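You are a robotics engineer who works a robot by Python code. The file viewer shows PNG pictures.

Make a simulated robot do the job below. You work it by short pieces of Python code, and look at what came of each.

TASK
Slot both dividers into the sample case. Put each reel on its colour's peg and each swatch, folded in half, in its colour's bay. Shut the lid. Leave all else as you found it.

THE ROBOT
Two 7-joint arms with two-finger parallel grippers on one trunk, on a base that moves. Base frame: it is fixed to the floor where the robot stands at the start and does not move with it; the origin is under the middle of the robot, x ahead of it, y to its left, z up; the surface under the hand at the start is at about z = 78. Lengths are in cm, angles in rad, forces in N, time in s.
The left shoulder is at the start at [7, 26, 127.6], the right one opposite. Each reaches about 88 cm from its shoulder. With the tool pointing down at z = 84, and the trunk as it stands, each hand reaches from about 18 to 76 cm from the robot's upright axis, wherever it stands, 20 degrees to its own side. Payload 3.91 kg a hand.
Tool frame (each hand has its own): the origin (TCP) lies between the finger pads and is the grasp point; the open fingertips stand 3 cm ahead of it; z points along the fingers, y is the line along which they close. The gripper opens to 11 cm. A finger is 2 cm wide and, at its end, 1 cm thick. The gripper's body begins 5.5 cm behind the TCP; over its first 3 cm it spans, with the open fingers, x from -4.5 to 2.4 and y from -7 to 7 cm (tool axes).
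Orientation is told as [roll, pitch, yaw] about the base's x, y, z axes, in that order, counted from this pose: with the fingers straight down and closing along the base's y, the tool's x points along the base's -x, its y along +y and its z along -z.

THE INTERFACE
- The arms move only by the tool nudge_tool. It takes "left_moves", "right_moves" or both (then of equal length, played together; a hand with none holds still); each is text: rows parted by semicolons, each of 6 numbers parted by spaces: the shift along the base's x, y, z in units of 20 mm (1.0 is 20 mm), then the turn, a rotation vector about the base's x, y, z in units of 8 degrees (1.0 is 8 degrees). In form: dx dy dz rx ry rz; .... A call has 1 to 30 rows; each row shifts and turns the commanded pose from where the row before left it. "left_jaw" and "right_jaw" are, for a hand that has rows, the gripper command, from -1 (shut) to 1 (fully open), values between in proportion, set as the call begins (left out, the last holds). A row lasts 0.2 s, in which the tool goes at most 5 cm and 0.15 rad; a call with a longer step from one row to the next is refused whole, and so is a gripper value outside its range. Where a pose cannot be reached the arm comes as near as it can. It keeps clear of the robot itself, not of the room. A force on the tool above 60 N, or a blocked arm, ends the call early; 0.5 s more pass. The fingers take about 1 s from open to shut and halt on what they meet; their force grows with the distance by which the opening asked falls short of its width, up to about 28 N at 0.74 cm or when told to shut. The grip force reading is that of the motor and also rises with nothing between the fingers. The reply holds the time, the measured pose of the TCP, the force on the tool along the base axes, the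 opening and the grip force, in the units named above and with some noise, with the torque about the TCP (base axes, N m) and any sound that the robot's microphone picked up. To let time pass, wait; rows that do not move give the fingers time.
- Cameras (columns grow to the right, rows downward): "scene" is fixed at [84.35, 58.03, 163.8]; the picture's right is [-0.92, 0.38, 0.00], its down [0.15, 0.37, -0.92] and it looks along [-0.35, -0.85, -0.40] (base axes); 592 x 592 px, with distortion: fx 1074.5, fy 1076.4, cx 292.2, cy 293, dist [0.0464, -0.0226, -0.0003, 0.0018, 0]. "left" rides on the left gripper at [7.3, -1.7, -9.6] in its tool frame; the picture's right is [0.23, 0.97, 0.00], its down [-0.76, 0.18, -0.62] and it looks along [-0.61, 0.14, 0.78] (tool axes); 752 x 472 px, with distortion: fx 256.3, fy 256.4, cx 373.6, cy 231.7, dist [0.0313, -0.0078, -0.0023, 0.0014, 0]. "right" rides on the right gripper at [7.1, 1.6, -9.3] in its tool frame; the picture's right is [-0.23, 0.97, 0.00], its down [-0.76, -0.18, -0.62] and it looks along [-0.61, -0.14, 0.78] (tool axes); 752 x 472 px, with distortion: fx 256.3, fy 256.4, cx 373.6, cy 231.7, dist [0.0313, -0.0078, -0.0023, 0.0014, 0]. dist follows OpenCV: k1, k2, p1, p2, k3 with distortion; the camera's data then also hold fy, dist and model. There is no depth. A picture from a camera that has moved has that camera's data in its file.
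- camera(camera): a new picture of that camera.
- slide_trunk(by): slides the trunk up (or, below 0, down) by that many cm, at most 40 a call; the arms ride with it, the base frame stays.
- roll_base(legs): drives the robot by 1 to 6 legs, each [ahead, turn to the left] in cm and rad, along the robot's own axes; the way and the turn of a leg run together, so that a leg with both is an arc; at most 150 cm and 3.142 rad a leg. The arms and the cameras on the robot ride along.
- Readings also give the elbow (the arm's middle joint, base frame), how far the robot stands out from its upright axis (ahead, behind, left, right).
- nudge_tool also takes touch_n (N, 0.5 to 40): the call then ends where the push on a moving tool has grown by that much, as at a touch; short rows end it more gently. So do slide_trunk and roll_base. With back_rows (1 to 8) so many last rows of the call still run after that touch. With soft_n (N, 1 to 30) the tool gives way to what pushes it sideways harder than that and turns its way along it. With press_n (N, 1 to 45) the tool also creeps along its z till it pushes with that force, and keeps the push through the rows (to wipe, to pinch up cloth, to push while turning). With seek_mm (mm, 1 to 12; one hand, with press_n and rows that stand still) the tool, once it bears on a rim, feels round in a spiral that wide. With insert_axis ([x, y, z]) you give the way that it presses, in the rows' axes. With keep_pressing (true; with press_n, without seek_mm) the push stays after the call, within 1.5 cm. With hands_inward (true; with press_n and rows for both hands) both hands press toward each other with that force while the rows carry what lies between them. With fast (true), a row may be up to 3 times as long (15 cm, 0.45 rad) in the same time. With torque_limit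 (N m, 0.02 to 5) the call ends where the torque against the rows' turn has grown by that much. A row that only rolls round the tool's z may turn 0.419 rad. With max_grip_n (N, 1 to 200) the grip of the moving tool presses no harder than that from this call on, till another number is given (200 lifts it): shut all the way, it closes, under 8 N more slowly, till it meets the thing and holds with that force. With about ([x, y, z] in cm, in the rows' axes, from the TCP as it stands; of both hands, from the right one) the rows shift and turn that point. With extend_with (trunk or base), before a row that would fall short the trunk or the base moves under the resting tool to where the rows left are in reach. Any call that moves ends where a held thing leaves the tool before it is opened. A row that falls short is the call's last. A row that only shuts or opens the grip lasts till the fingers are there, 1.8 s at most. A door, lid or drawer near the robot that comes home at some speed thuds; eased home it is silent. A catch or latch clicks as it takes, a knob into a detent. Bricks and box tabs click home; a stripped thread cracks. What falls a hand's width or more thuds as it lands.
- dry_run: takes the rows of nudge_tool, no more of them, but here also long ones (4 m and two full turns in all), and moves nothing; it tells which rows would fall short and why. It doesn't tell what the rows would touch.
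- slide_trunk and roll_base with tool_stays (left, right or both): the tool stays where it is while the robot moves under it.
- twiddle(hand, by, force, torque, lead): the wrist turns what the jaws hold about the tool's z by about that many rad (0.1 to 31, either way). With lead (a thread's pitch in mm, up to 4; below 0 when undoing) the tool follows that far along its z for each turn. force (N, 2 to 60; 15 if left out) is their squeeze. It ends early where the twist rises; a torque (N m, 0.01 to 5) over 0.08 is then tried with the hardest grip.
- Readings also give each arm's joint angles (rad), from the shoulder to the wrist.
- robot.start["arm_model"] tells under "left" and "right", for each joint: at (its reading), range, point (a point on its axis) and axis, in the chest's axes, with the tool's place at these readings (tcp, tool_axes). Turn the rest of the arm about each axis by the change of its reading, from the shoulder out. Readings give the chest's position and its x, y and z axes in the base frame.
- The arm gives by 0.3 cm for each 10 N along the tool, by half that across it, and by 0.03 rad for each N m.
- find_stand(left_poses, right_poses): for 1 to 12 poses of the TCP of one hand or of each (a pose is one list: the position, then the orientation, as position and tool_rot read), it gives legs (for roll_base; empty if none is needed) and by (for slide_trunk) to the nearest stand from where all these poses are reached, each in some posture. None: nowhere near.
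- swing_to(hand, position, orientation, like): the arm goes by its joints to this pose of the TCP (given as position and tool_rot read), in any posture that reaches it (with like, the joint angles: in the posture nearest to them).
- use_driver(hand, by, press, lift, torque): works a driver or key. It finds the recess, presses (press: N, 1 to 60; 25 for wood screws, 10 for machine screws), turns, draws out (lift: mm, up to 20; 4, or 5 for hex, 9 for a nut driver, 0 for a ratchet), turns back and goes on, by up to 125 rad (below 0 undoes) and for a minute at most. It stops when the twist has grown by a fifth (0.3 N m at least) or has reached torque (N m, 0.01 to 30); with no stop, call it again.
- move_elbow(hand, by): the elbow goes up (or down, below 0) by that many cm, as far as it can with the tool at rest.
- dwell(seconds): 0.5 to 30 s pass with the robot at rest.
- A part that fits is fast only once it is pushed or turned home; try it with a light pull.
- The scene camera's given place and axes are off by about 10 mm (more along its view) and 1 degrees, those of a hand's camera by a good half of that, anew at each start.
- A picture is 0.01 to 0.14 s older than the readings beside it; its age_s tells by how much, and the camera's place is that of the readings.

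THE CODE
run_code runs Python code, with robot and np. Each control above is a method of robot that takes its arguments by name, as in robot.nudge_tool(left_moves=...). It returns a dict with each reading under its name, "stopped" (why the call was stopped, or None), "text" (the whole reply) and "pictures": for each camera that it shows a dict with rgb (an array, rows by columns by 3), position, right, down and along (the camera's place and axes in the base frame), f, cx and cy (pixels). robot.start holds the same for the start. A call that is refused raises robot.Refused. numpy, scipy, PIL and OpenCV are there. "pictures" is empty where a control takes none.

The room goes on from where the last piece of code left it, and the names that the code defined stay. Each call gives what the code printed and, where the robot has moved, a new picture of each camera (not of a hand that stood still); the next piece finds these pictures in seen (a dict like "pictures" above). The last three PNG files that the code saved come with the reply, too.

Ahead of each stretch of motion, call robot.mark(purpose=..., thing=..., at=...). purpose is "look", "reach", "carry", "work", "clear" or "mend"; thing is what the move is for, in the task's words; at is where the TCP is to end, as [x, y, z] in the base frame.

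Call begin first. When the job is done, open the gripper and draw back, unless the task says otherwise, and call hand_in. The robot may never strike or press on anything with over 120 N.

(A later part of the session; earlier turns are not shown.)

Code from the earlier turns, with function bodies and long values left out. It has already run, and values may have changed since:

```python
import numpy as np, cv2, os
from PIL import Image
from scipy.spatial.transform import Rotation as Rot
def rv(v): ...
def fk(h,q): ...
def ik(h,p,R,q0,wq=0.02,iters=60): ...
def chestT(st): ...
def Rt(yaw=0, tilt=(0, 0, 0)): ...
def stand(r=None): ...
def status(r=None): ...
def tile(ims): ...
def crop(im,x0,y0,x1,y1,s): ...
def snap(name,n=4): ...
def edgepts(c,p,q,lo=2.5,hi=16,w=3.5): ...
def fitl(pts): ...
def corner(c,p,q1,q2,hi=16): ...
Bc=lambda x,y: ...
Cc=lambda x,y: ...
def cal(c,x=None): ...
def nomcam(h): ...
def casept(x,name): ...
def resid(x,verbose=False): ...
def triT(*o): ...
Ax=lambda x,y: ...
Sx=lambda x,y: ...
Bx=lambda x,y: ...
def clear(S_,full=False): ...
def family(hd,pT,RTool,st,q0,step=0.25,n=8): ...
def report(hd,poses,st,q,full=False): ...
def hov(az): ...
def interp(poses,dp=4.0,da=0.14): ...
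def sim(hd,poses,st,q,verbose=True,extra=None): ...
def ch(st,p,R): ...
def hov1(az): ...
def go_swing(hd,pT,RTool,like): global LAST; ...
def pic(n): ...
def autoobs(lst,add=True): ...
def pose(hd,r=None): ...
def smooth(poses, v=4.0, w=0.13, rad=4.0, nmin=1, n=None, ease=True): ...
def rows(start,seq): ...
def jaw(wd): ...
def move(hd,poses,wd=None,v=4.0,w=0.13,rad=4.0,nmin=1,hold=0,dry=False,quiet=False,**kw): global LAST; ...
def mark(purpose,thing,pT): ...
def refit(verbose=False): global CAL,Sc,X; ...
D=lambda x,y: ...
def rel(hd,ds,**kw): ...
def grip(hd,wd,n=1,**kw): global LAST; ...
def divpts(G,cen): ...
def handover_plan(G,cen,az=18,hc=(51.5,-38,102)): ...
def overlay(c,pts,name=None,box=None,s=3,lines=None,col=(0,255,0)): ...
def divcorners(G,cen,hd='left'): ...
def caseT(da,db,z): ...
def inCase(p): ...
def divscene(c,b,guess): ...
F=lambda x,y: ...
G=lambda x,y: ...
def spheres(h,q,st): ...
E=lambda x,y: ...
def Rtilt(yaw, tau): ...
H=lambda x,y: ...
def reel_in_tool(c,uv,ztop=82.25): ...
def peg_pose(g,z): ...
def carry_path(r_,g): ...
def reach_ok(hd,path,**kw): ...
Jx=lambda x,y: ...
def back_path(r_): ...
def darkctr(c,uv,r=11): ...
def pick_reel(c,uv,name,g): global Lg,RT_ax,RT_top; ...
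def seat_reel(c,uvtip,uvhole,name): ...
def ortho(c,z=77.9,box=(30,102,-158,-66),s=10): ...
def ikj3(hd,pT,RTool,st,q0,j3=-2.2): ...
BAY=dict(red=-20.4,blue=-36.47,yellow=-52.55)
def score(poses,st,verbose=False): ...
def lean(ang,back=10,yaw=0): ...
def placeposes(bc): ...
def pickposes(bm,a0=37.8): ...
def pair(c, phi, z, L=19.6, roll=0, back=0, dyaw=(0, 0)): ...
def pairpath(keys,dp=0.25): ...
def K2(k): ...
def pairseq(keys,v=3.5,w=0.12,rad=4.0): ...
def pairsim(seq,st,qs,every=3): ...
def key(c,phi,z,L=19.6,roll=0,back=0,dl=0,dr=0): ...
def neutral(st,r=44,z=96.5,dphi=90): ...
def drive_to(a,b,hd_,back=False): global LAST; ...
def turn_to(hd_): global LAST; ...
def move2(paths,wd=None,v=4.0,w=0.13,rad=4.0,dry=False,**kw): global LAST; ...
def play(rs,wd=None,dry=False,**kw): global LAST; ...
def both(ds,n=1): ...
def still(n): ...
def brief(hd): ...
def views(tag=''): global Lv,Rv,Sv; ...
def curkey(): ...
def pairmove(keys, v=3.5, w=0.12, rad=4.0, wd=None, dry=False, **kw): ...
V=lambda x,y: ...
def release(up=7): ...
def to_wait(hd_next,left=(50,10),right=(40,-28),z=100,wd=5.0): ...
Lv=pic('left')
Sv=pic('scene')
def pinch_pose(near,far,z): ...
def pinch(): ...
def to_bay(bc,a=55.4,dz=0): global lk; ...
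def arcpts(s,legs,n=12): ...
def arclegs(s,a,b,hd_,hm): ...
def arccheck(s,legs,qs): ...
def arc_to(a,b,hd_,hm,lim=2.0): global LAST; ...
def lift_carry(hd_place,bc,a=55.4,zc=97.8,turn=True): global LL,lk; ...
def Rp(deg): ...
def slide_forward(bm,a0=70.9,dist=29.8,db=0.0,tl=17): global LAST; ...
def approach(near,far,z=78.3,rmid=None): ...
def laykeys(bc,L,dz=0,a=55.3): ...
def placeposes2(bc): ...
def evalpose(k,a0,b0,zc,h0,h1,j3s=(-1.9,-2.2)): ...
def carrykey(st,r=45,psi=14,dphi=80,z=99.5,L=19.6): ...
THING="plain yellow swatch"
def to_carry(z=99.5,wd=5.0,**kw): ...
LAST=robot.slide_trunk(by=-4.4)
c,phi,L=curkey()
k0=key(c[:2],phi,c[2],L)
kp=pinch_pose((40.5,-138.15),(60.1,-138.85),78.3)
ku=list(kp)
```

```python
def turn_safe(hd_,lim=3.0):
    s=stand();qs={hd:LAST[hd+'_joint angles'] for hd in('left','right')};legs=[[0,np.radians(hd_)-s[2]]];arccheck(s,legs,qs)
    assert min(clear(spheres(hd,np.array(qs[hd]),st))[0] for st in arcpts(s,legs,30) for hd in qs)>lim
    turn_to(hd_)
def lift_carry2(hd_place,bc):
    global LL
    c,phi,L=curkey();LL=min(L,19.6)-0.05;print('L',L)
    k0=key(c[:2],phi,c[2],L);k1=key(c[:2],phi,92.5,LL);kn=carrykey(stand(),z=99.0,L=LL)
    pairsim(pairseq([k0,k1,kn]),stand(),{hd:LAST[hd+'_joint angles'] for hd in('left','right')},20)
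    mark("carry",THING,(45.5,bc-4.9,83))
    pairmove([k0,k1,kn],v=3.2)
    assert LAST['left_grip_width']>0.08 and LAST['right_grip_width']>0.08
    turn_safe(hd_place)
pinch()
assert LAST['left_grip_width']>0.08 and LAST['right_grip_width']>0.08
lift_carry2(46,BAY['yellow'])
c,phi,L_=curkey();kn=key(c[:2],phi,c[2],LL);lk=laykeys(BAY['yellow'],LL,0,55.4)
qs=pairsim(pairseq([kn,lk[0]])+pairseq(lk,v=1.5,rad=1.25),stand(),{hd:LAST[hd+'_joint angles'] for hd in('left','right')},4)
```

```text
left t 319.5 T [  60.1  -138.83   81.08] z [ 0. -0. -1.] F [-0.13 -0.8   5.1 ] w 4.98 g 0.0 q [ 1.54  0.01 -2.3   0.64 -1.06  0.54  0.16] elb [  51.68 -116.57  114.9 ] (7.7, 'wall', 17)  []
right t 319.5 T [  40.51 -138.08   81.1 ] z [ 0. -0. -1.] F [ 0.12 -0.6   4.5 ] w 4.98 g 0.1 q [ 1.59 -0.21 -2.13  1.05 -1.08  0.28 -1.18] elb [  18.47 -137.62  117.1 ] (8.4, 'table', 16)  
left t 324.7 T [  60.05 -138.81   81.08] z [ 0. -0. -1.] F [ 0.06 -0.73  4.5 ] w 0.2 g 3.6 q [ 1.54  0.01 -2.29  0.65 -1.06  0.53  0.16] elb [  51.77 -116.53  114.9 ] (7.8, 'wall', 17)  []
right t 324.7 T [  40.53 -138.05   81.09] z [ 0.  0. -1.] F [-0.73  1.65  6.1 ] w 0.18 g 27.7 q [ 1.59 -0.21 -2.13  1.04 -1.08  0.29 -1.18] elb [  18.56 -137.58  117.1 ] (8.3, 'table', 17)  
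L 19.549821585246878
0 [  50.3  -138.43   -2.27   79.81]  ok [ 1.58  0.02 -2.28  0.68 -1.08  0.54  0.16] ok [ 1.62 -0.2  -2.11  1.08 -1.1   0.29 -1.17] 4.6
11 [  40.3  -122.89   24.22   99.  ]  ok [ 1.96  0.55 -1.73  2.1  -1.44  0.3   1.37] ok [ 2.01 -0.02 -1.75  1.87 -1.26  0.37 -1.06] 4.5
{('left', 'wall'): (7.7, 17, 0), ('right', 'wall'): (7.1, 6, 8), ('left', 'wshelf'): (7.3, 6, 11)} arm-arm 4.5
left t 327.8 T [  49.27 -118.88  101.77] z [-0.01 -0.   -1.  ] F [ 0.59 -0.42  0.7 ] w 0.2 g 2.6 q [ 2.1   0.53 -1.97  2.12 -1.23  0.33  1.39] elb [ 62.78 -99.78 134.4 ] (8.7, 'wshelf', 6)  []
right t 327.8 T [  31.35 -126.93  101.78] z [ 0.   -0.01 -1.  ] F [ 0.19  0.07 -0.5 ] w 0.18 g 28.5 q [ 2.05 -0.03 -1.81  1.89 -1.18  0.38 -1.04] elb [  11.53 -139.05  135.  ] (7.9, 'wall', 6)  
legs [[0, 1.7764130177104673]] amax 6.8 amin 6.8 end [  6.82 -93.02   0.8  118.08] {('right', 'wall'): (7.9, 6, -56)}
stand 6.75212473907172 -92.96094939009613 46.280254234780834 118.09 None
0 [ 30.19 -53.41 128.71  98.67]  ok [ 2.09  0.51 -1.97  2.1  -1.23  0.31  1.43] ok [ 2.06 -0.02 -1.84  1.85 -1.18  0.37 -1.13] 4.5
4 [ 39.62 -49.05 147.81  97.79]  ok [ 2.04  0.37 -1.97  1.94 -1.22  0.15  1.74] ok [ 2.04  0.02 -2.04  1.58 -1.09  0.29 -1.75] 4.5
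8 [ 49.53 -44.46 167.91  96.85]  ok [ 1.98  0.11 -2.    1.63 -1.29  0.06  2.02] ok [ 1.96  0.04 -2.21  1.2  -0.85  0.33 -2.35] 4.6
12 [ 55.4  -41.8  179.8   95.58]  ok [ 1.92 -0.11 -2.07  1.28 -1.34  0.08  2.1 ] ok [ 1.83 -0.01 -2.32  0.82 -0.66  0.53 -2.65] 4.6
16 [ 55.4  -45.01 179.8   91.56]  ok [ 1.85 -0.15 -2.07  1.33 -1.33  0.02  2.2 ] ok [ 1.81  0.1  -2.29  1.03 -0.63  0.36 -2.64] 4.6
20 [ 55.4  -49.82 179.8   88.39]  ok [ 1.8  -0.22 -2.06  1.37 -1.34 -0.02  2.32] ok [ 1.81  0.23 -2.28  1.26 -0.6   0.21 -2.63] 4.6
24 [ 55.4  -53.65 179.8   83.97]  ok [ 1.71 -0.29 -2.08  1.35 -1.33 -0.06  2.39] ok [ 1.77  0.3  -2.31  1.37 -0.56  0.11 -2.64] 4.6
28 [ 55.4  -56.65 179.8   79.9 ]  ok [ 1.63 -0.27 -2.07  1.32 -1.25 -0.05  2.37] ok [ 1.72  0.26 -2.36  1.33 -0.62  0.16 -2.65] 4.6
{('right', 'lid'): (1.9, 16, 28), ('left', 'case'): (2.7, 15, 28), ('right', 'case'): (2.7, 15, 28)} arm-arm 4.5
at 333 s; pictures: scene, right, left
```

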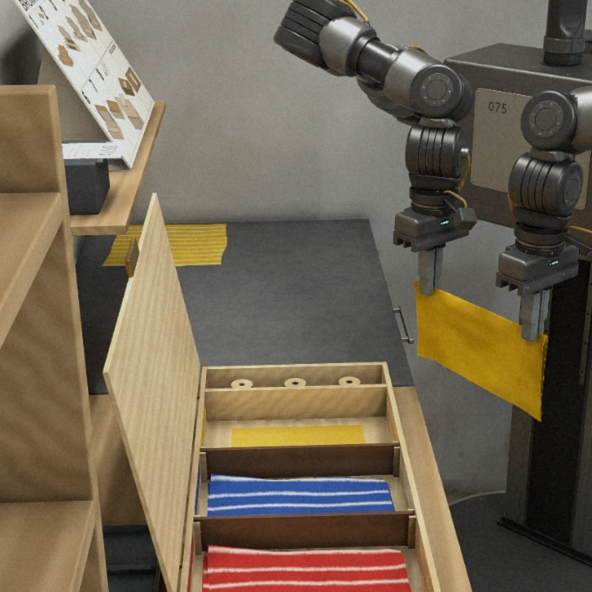

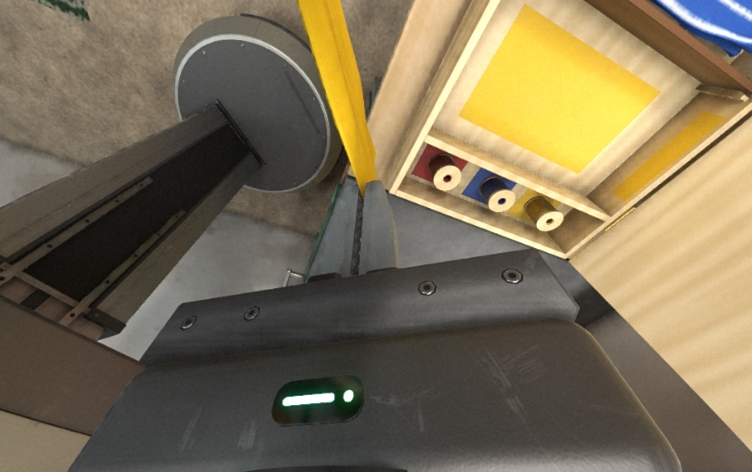

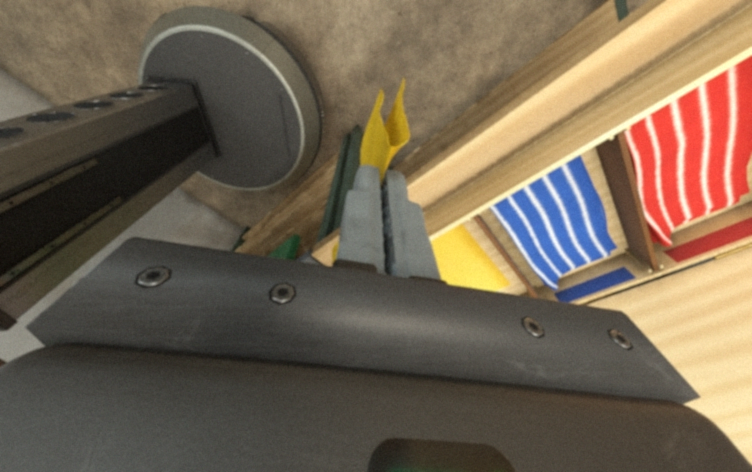

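```python
to_bay(BAY['yellow'],55.4,0)
```

```text
left t 336.3 T [ 45.55 -42.99  99.03] z [ 0.05  0.42 -0.91] F [-0.19 -0.92  1.  ] w 0.2 g 3.8 q [ 1.98 -0.13 -2.18  1.31 -1.24  0.17  2.14] elb [ 22.27 -50.07 131.3 ] (18.1, 'case', 15)  []
right t 336.3 T [ 65.03 -43.05  98.97] z [ 0.06  0.42 -0.9 ] F [-0.01  0.32 -0.4 ] w 0.18 g 27.7 q [ 1.84 -0.01 -2.32  0.82 -0.67  0.53 -2.66] elb [ 54.13 -77.39 126.2 ] (4.7, 'lid', 16)
at 337 s; pictures: scene, right, left, a.png
```

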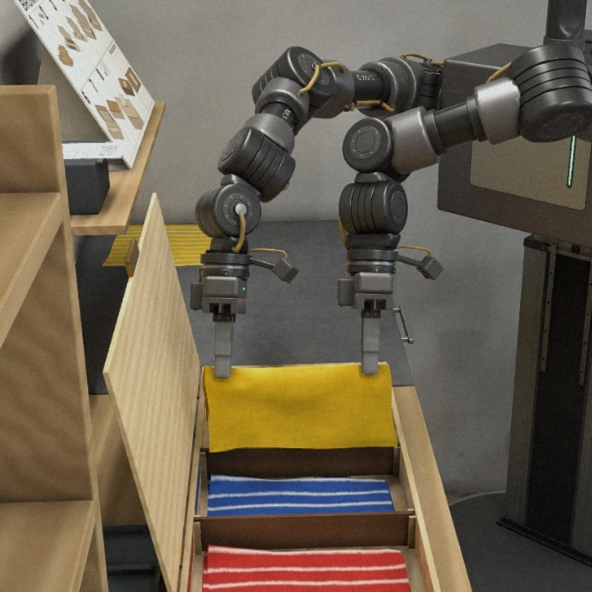

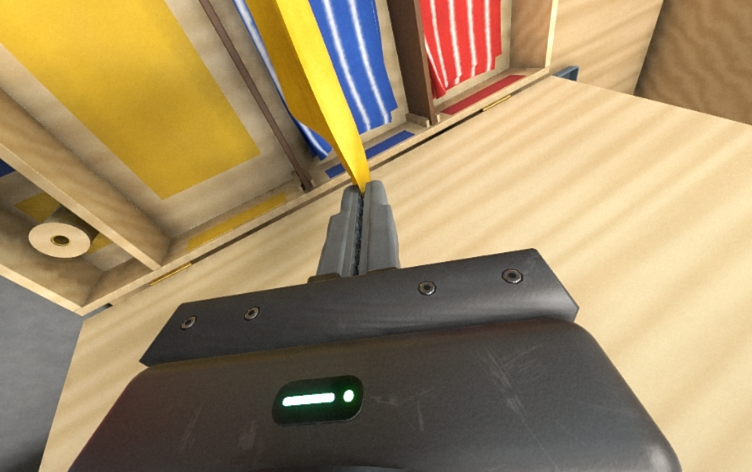

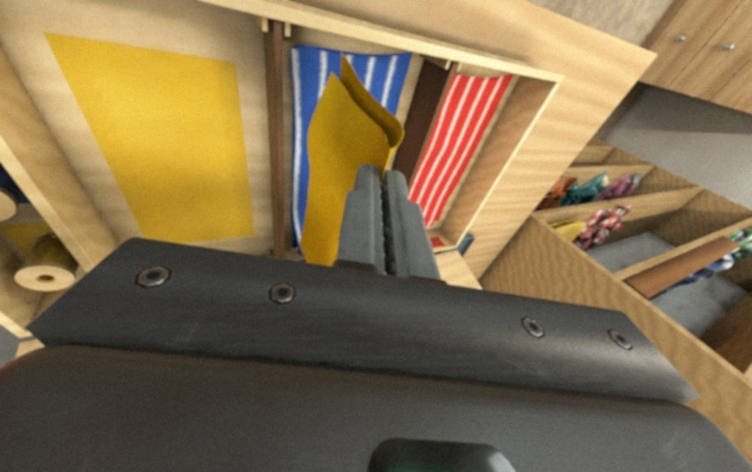

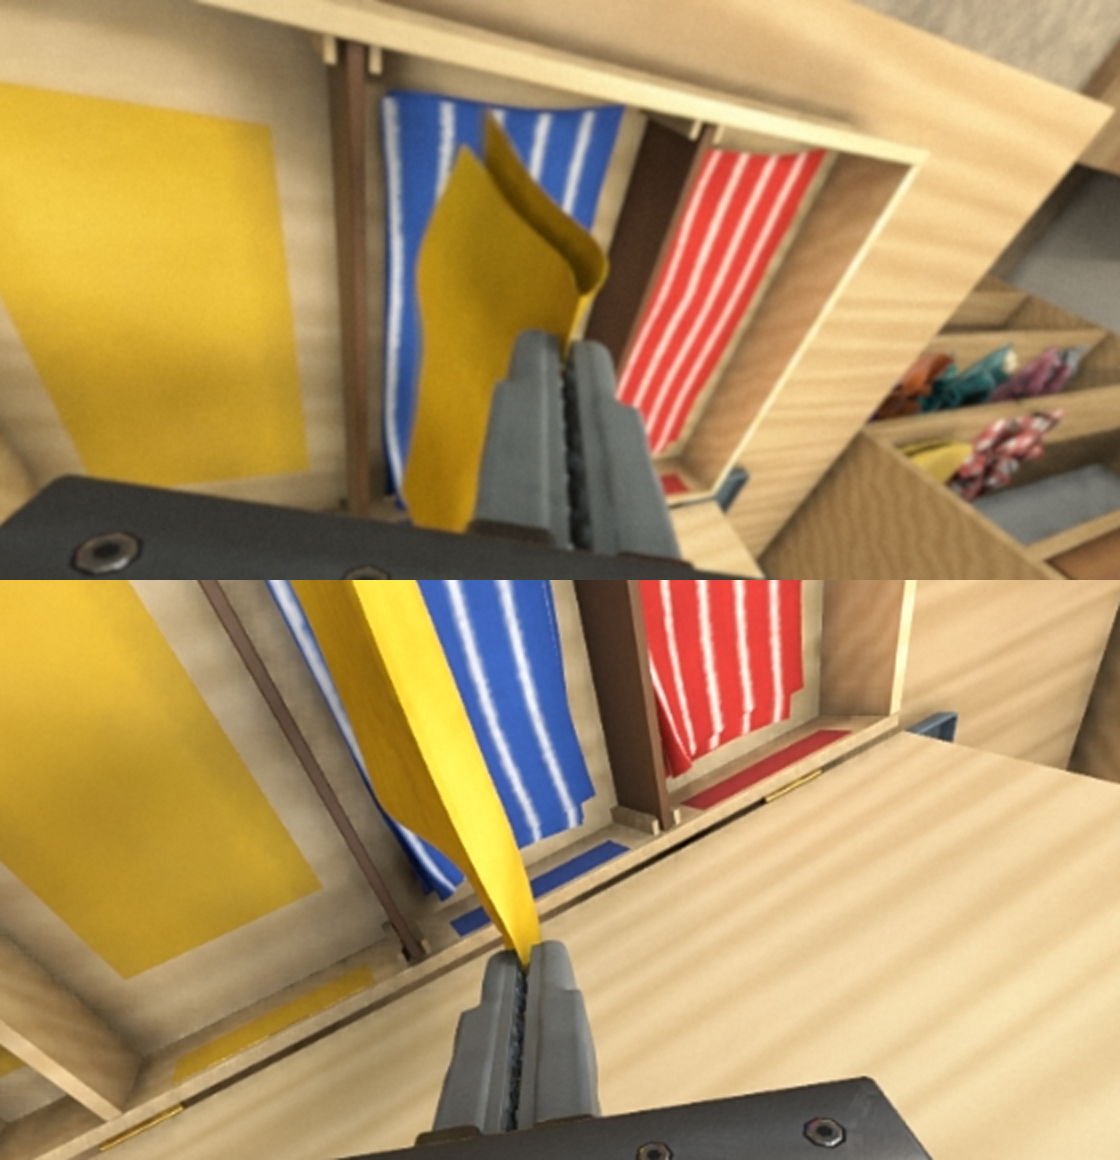

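```python
pairmove(lk,v=1.5,rad=1.25)
views();Image.fromarray(np.vstack([crop(Lv['rgb'],100,0,660,330,2),crop(Rv['rgb'],100,0,660,330,2)])).save('a.png')
```

```text
left t 341.6 T [ 45.44 -57.47  82.78] z [ 0.05  0.28 -0.96] F [ 0.39 -0.18  0.7 ] w 0.2 g 3.2 q [ 1.65 -0.28 -2.11  1.34 -1.22 -0.03  2.4 ] elb [ 26.92 -53.34 119.4 ] (2.7, 'case', 15)  []
right t 341.6 T [ 64.98 -57.53  82.84] z [ 0.05  0.27 -0.96] F [-0.07  0.19 -0.4 ] w 0.18 g 28.2 q [ 1.71  0.28 -2.31  1.32 -0.67  0.15 -2.68] elb [ 61.86 -84.85 121.1 ] (1.9, 'lid', 16)
at 342 s; pictures: scene, right, left, a.png
```

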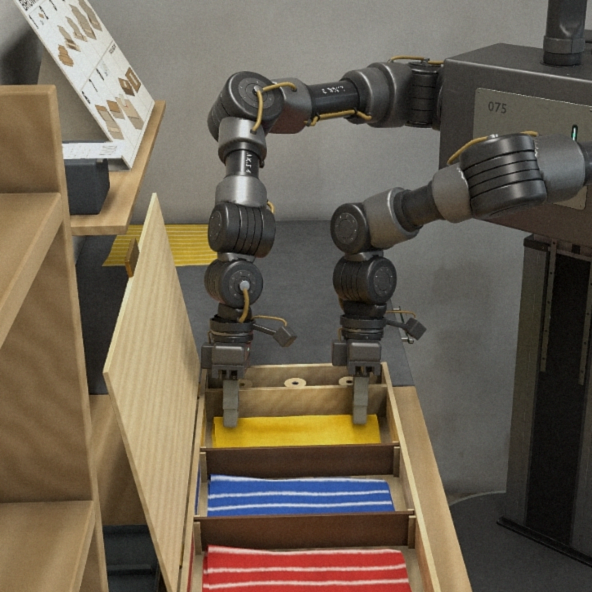

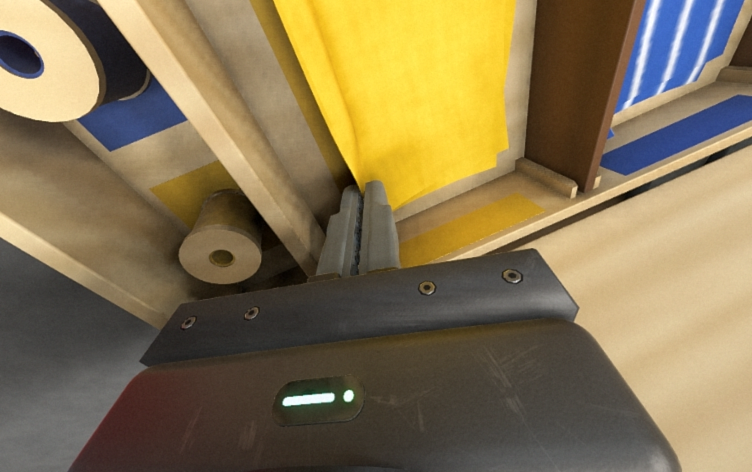

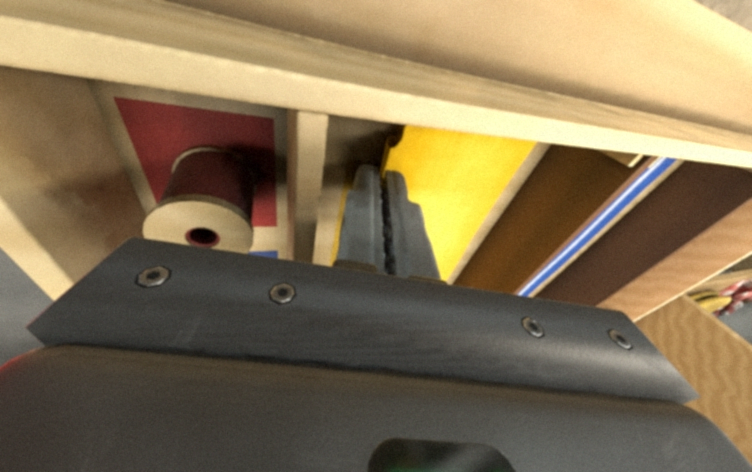

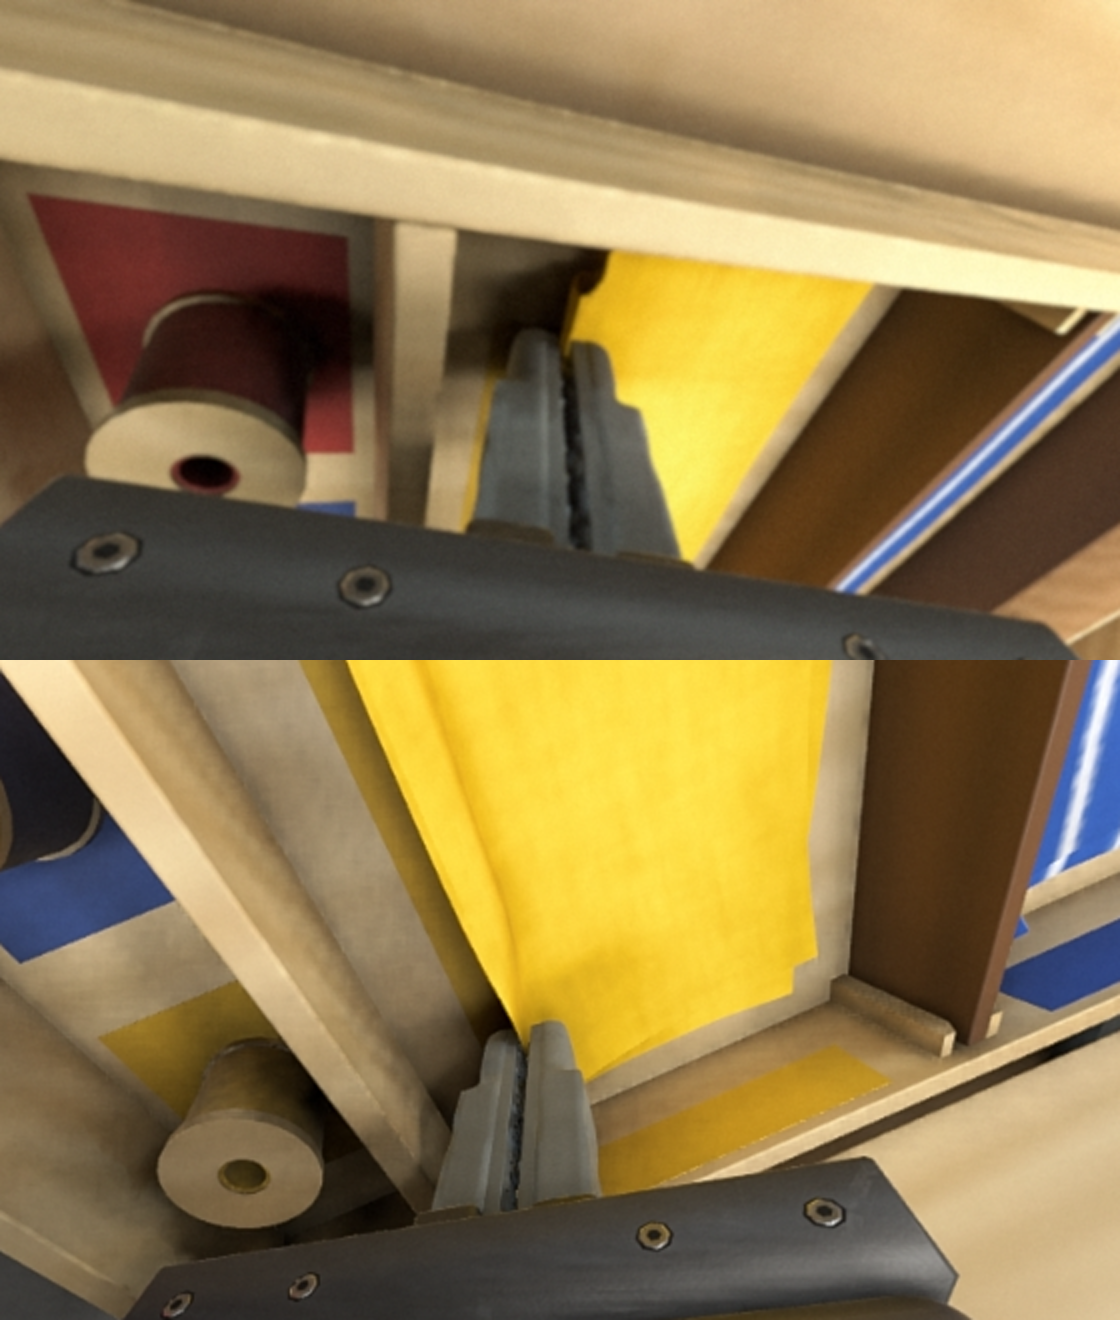

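```python
release(8)
views()
Image.fromarray(np.hstack([np.asarray(ortho(c,78.7,(38,72,-68,-40),20)) for c in(Lv,Rv)])).save('a.png')
s=stand();st=(s[0],s[1],np.radians(-59),s[3]);R=Rp(17)
LS=[]
for a_ in(70.6,60,50,41):
    for j3 in(-2.0,-2.25):
        q,m=ikj3('left',np.array([a_,-137.5,78.3])-3*R[:,2],R,st,[1.5,0.1,-2.2,0.9,-1,0.3,0.2],j3);LS.append(spheres('left',q,st));print(a_,q,round(m,2),clear(LS[-1],True))
LS=np.vstack(LS)
for x in(27,31,35):
  for y in(-8,-3,2):
    for z in(100,108):
        p=ch(st,(x,y,0),np.eye(3))[0];p[2]=z;o=[]
        for j3 in(-1.8,-2.2):
            q,m=ikj3('right',p,Rt(180+25),st,[2,0,-2.2,2,-1,0.3,-1],j3);S_=spheres('right',q,st)
            d=(np.linalg.norm(S_[:,None,:3]-LS[None,:,:3],axis=2)-S_[:,None,3]-LS[None,:,3]).min()
            o.append((round(m,2),round(S_[:,1].min(),1),round(d,1)))
        print(x,y,z,p,o)
```

```text
left t 342.8 T [ 45.39 -57.44  82.74] z [ 0.05  0.27 -0.96] F [ 0.29 -0.21  0.5 ] w 1.52 g 0.1 q [ 1.65 -0.28 -2.1   1.34 -1.21 -0.03  2.39] elb [ 26.85 -53.15 119.4 ] (2.7, 'case', 15)  []
right t 342.8 T [ 65.01 -57.55  82.81] z [ 0.05  0.27 -0.96] F [ 0.32  0.01 -0.4 ] w 1.48 g 0.0 q [ 1.71  0.28 -2.31  1.32 -0.66  0.15 -2.68] elb [ 61.86 -84.85 121.  ] (1.9, 'lid', 16)  
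left t 344.5 T [ 44.96 -59.62  90.46] z [ 0.05  0.27 -0.96] F [-0.14 -0.48  0.3 ] w 1.52 g 0.1 q [ 1.83 -0.29 -2.04  1.48 -1.25  0.09  2.5 ] elb [ 26.38 -54.18 126.1 ] (10.4, 'case', 15)  []
right t 344.5 T [ 64.61 -59.76  90.51] z [ 0.05  0.27 -0.96] F [ 0.36  0.46 -0.4 ] w 1.48 g 0.1 q [ 1.87  0.36 -2.28  1.5  -0.75  0.17 -2.63] elb [ 62.77 -88.14 127.  ] (3.6, 'lid', 16)  
70.6 [ 1.47  0.16 -2.    0.54 -1.22  0.02 -0.07] 0.09 {'table': (7.7, 16)}
70.6 [ 1.53  0.15 -2.25  0.66 -1.1   0.2   0.1 ] 0.21 {'table': (7.7, 16)}
60 [ 1.53  0.17 -2.    1.02 -1.28 -0.09  0.36] 0.19 {'table': (7.7, 16)}
60 [ 1.62  0.12 -2.25  1.09 -1.12  0.07  0.49] 0.35 {'table': (7.7, 16)}
50 [ 1.54  0.05 -2.    1.2  -1.33 -0.11  0.65] 0.13 {'table': (7.7, 16)}
50 [ 1.65 -0.01 -2.25  1.27 -1.14  0.05  0.77] 0.32 {'table': (7.7, 16)}
41 [ 1.54 -0.11 -2.    1.26 -1.38 -0.09  0.85] 0.09 {'table': (7.7, 16)}
41 [ 1.67 -0.17 -2.25  1.33 -1.16  0.08  0.97] 0.31 {'table': (7.7, 16)}
27 -8 100 [  13.85 -120.24  100.  ] [(-0.06, -138.5, 11.8), (-0.04, -128.4, 11.8)]
27 -8 108 [  13.85 -120.24  108.  ] [(-0.0, -134.2, 11.8), (0.01, -123.4, 11.8)]
27 -3 100 [  18.13 -117.66  100.  ] [(0.07, -135.3, 9.1), (0.08, -123.0, 9.1)]
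27 -3 108 [  18.13 -117.66  108.  ] [(0.12, -131.1, 6.9), (0.12, -120.8, 6.8)]
27 2 100 [  22.42 -115.09  100.  ] [(0.22, -131.9, 4.8), (0.01, -118.2, 4.8)]
27 2 108 [  22.42 -115.09  108.  ] [(0.26, -128.0, 1.9), (0.07, -118.2, 1.9)]
31 -8 100 [  15.91 -123.67  100.  ] [(0.05, -141.3, 8.0), (0.06, -132.7, 8.0)]
31 -8 108 [  15.91 -123.67  108.  ] [(0.1, -137.2, 9.2), (0.11, -127.6, 9.2)]
31 -3 100 [  20.19 -121.09  100.  ] [(0.17, -138.3, 6.7), (0.18, -128.1, 6.7)]
31 -3 108 [  20.19 -121.09  108.  ] [(0.22, -134.4, 5.8), (0.22, -124.2, 5.8)]
31 2 100 [  24.48 -118.52  100.  ] [(0.31, -135.1, 4.2), (0.19, -123.5, 4.2)]
31 2 108 [  24.48 -118.52  108.  ] [(0.35, -131.3, 1.1), (0.2, -121.6, 1.1)]
35 -8 100 [  17.97 -127.1   100.  ] [(0.17, -143.1, 4.4), (0.18, -135.7, 4.4)]
35 -8 108 [  17.97 -127.1   108.  ] [(0.22, -139.3, 6.2), (0.22, -130.8, 6.2)]
35 -3 100 [  22.25 -124.52  100.  ] [(0.29, -140.4, 2.8), (0.28, -131.7, 2.8)]
35 -3 108 [  22.25 -124.52  108.  ] [(0.33, -136.8, 3.4), (0.32, -127.6, 3.4)]
35 2 100 [  26.54 -121.95  100.  ] [(0.39, -137.3, 2.1), (0.32, -127.7, 2.1)]
35 2 108 [  26.54 -121.95  108.  ] [(0.46, -133.9, 0.3), (0.32, -125.1, 0.3)]
at 345 s; pictures: scene, right, left, a.png
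```

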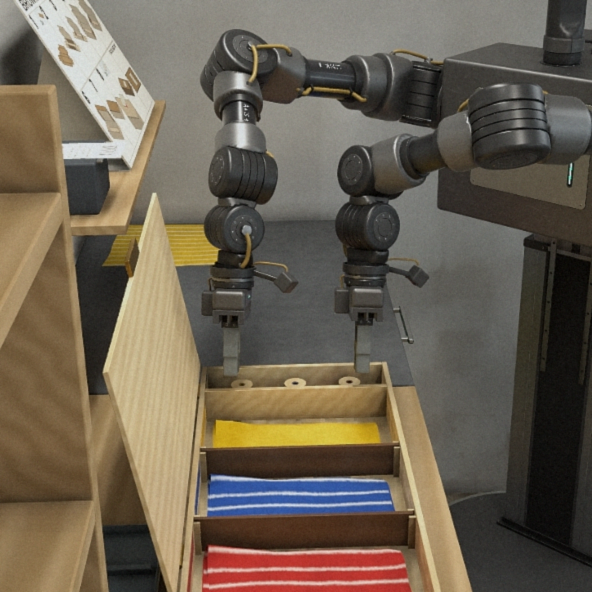

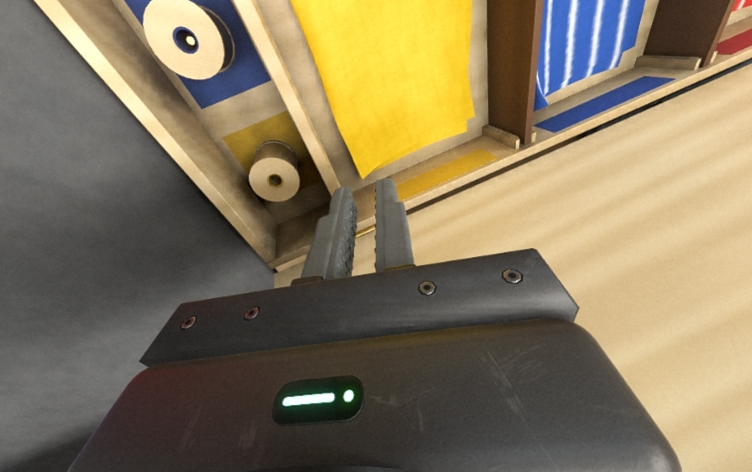

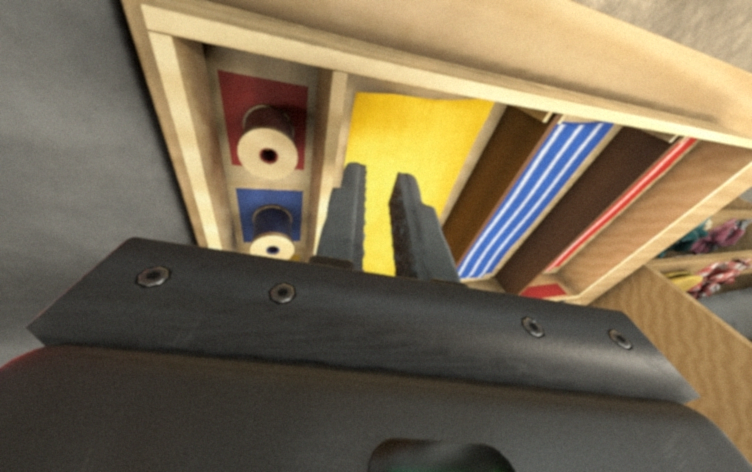

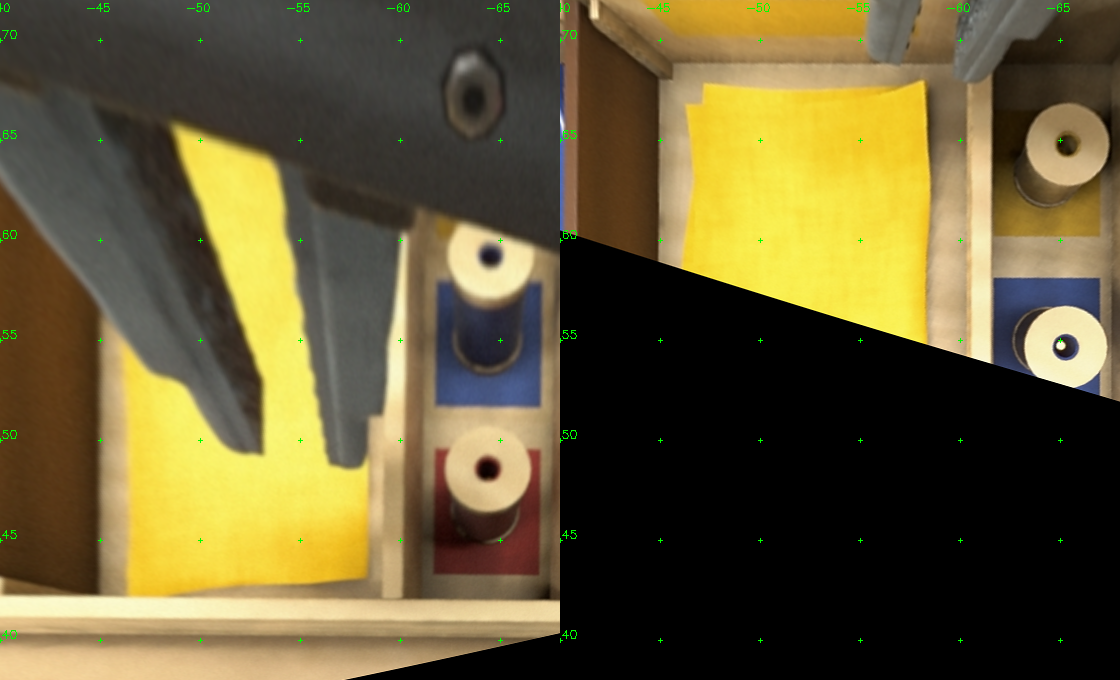

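```python
def sim2(paths,v=4.0,w=0.13,rad=4.0,every=4):
    st=stand();Rc,tc=chestT(st);s0={hd:pose(hd) for hd in paths};n=max(len(smooth([s0[hd]]+list(paths[hd]),v,w,rad)) for hd in paths)
    sq={hd:smooth([s0[hd]]+list(paths[hd]),v,w,rad,n=n) for hd in paths};qs={hd:np.array(LAST[hd+'_joint angles'],float) for hd in('left','right')};md=99;worst={}
    for i in range(n):
        ss={};txt=''
        for hd in qs:
            if hd in sq:
                p,R=sq[hd][i];qs[hd],ok=ik(hd,Rc.T@(p-tc),Rc.T@R,qs[hd]);txt+=' %s %s'%('ok' if ok else 'FAIL',qs[hd])
            ss[hd]=spheres(hd,qs[hd],st)
            for nm,vv in clear(ss[hd],True).items():
                if vv[0]<worst.get((hd,nm),(99,))[0]:worst[(hd,nm)]=(*vv,i)
        d=(np.linalg.norm(ss['left'][:,None,:3]-ss['right'][None,:,:3],axis=2)-ss['left'][:,None,3]-ss['right'][None,:,3]).min();md=min(md,d)
        if i%every==0 or i==n-1 or 'FAIL' in txt:print(i,txt,round(d,1))
    print(worst,'arm-arm',round(md,1));return md,worst
def wait_paths(hd_next,left,right,z):
    st=stand();Rc,tc=chestT(st);yaw=180-hd_next;paths={}
    for hd,xy in(('left',left),('right',right)):
        p,R=pose(hd);pt=Rc@np.array([*xy,0])+tc;pt[2]=z;Rf_=Rc@Rt(yaw)
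        mid=p+(pt-p)*0.25;mid[2]=max(p[2],z-5);wv=Rot.from_matrix(Rf_@R.T).as_rotvec()
        paths[hd]=[(mid,rv(wv*0.25)@R),(pt,Rf_)]
    return paths
THING="striped yellow swatch"
paths=wait_paths(-59,(47,18),(31,-3),103)
md,worst=sim2(paths,v=4.5,w=0.14)
assert md>2.5
mark("reach",THING,(69.8,-138,81.3))
move2(paths,wd=5.0,v=4.5,w=0.14)
turn_safe(-58.5)
status()
views()
Image.fromarray(np.hstack([np.asarray(ortho(c,77.95,(56,98,-158,-120),14)) for c in(Lv,Sv)])).save('a.png')
```

```text
0  ok [ 1.87 -0.24 -2.02  1.55 -1.25  0.1   2.45] ok [ 1.9   0.36 -2.25  1.57 -0.79  0.15 -2.53] 4.2
4  ok [ 2.04  0.08 -1.97  1.88 -1.17  0.2   1.93] ok [ 2.07  0.3  -2.04  2.   -1.05  0.14 -1.62] 2.7
8  ok [ 2.13  0.35 -2.02  2.02 -1.13  0.33  1.26] ok [ 2.15  0.1  -1.81  2.28 -1.08  0.29 -0.58] 8.1
10  ok [ 2.17  0.42 -2.05  2.03 -1.14  0.39  1.02] ok [ 2.17  0.03 -1.73  2.33 -1.05  0.34 -0.25] 11.0
{('right', 'lid'): (5.4, 16, 0)} arm-arm 2.6
left t 347.3 T [ 26.27 -46.66 102.96] z [ 0.01 -0.   -1.  ] F [ 0.4  -0.49  0.6 ] w 5.0 g 0.0 q [ 2.16  0.43 -2.04  2.04 -1.14  0.38  1.03] elb [  4.27 -38.89 136.8 ] (26.2, 'case', 17)  []
right t 347.3 T [ 30.33 -72.58 103.05] z [ 0. -0. -1.] F [ 0.32  0.01 -0.4 ] w 4.98 g 0.0 q [ 2.19  0.02 -1.74  2.33 -1.04  0.35 -0.25] elb [ 50.28 -81.62 139.6 ] (21.3, 'wshelf', 6)  
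legs [[0, -1.8284034184850575]] amax 6.8 amin 6.8 end [  6.77 -92.99  -1.02 118.16] {}
stand 6.807174888956481 -92.99365231041935 -57.976075956096324 118.16 None
t 352.1 stopped None stand [  6.81 -92.99 -57.98 118.16]
left T [  46.94 -123.3   102.95] z [-0.   -0.01 -1.  ] y [ 0.01 -1.    0.  ] F [-0.39  0.18  0.8 ] w 5.0 g 0.1 
    q [ 2.16  0.43 -2.04  2.03 -1.14  0.38  1.02] elb [  59.83 -103.88  136.8 ] (11.6, 'wshelf', 6)
right T [  20.74 -120.87  102.99] z [-0. -0. -1.] y [ 0.02 -1.    0.  ] F [-0.19 -0.07 -0.4 ] w 4.98 g 0.1 
    q [ 2.18  0.02 -1.74  2.33 -1.04  0.34 -0.25] elb [   7.09 -138.05  139.5 ] (9.0, 'wall', 6)
at 352 s; pictures: scene, right, left, a.png
```

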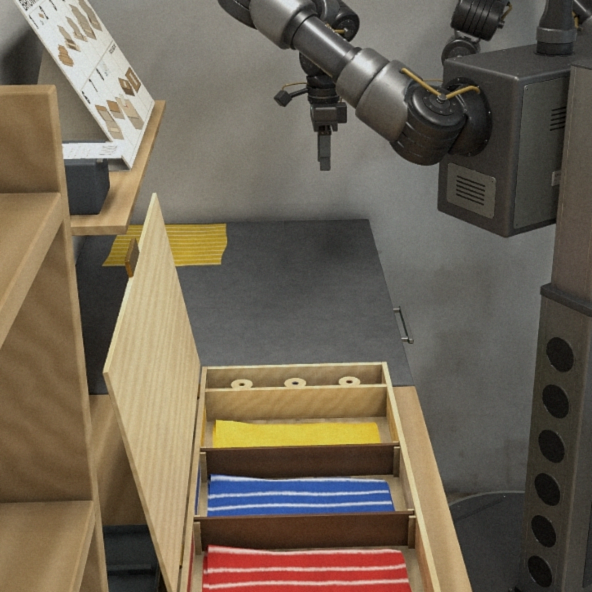

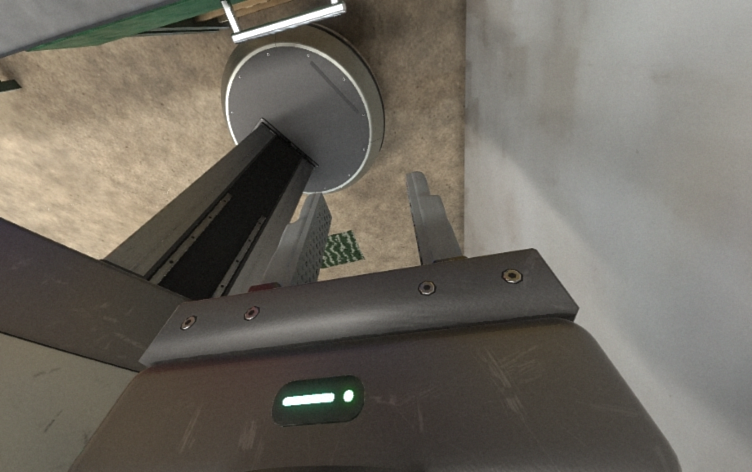

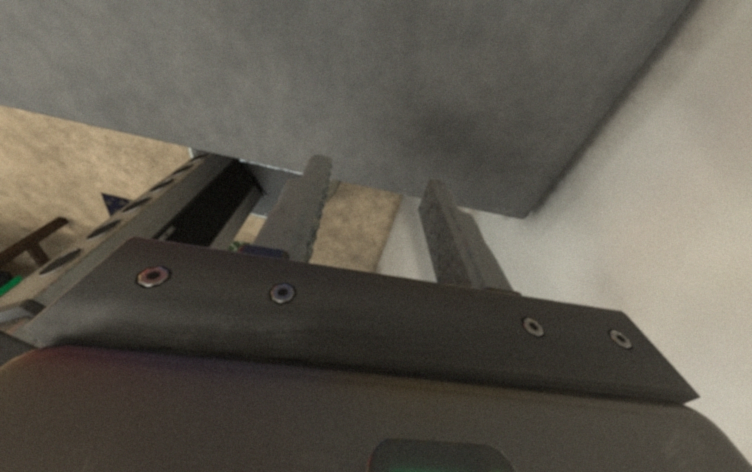

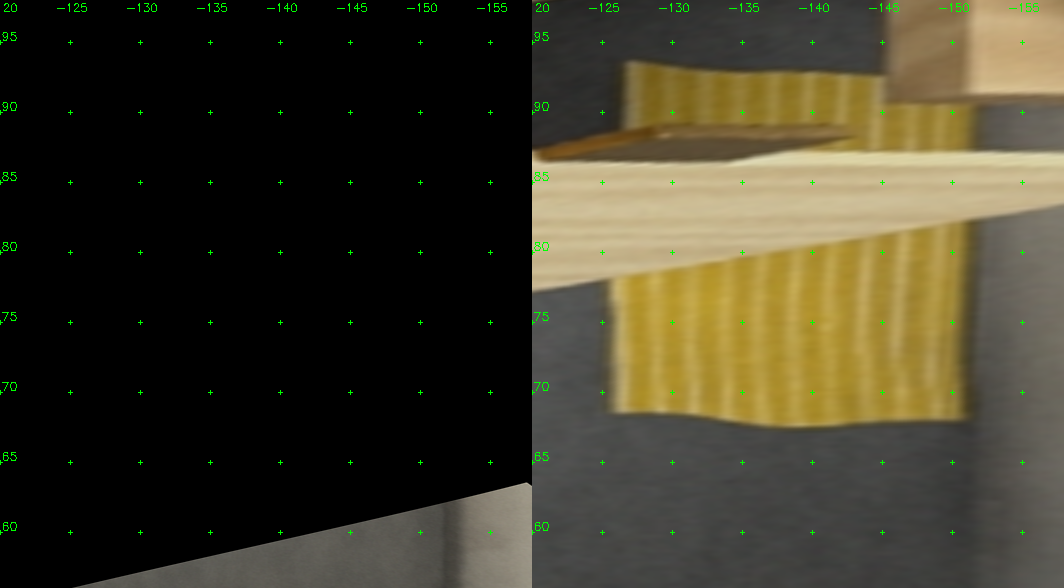

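```python
R=Rp(18);tip=np.array([70.7,-138.2,78.3+0.7*np.sin(np.radians(18))]);p=tip-3*R[:,2]
path=[(p+[-7,0.5,7.6],R),(p+[0,0,3.1],R),(p,R)]
md,worst=sim2({'left':path+[(p+[-30,1.0,0],R)]},rad=2.5)
assert md>3 and reach_ok('left',path)
mark("reach",THING,p)
move('left',path,v=4,rad=2.5)
mark("work",THING,p+[-30,1,-0.2])
LAST=robot.nudge_tool(left_moves=';'.join(['0 0 0 0 0 0']*4),press_n=4);brief('left')
p,R=pose('left')
assert LAST['left_ft_force'][2]>2 and p[2]<81.5
move('left',[(p+[-29.8,1.0,-0.03],R)],v=2.3)
views()
Image.fromarray(np.hstack([np.asarray(ortho(c,77.95,(30,72,-158,-120),14)) for c in(Lv,Sv)])).save('a.png')
```

```text
0  ok [ 2.14  0.41 -2.07  1.98 -1.15  0.36  0.97] 12.1
4  ok [ 1.94  0.23 -2.27  1.49 -1.12  0.24  0.65] 15.9
8  ok [ 1.66  0.08 -2.51  0.81 -0.98  0.37  0.32] 16.1
12  ok [ 1.66  0.02 -2.35  1.13 -1.06  0.13  0.6 ] 13.8
16  ok [ 1.65 -0.17 -2.22  1.3  -1.2   0.06  0.92] 4.4
17  ok [ 1.65 -0.2  -2.21  1.31 -1.21  0.06  0.96] 3.5
{('left', 'table'): (7.8, 16, 10)} arm-arm 3.5
left t 355.7 T [  69.68 -138.25   81.43] z [ 0.31  0.   -0.95] F [-0.02 -0.22  0.9 ] w 5.0 g 0.1 q [ 1.5   0.06 -2.29  0.51 -1.11  0.25  0.05] elb [  52.49 -117.01  113.3 ] (7.9, 'table', 16)  []
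left t 356.6 T [  69.75 -138.22   81.24] z [ 0.31 -0.   -0.95] F [-1.42 -0.21  1.9 ] w 5.0 g 0.1 q [ 1.49  0.06 -2.29  0.5  -1.11  0.26  0.05] elb [  52.39 -117.05  113.1 ] (7.7, 'table', 16)  []
Traceback (most recent call last):
  File "code118", line 10, in <module>
    assert LAST['left_ft_force'][2]>2 and p[2]<81.5
           ^^^^^^^^^^^^^^^^^^^^^^^^^^^^^^^^^^^^^^^^
AssertionError
at 357 s; pictures: scene, left
```

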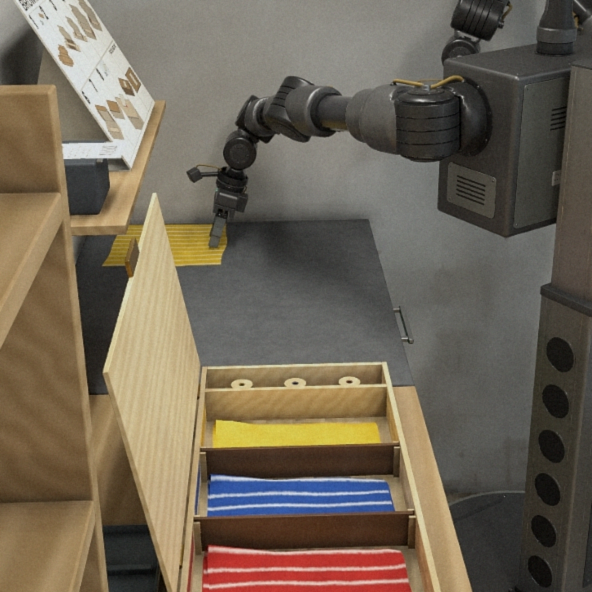

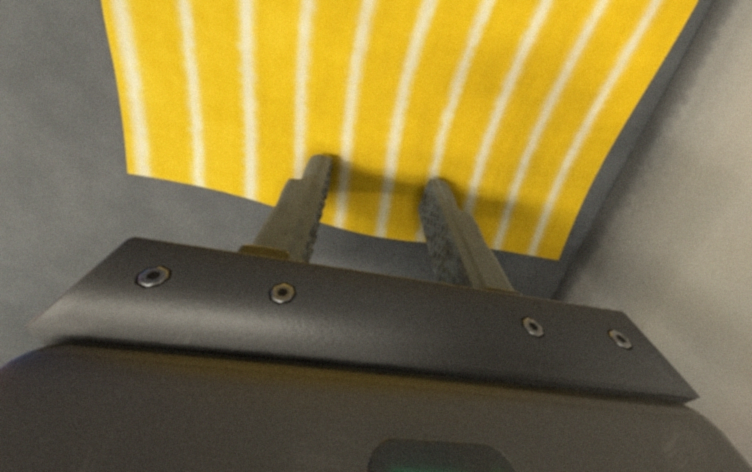

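```python
p,R=pose('left')
mark("work",THING,p+[-29.8,1,-0.1])
pts=[(p+[0,0,-0.13],R)]+[(p+np.array([-29.8,1.0,0])*f+[0,0,-0.13],R) for f in np.cumsum([.4,.8,1.2,1.6]+[2]*12+[1.2,.6])/29.8]
play({'left':rows((p,R),pts)})
views()
Image.fromarray(np.hstack([np.asarray(ortho(c,77.95,(30,72,-158,-120),14)) for c in(Lv,Sv)])).save('a.png')
```

```text
left t 360.8 T [  40.2  -137.2    81.26] z [ 0.32  0.   -0.95] F [2.93 0.46 5.7 ] w 5.0 g 0.1 q [ 1.58 -0.15 -2.08  1.26 -1.33 -0.04  0.89] elb [  45.01 -121.    117.  ] (7.7, 'table', 16)  []
at 361 s; pictures: scene, left, a.png
```

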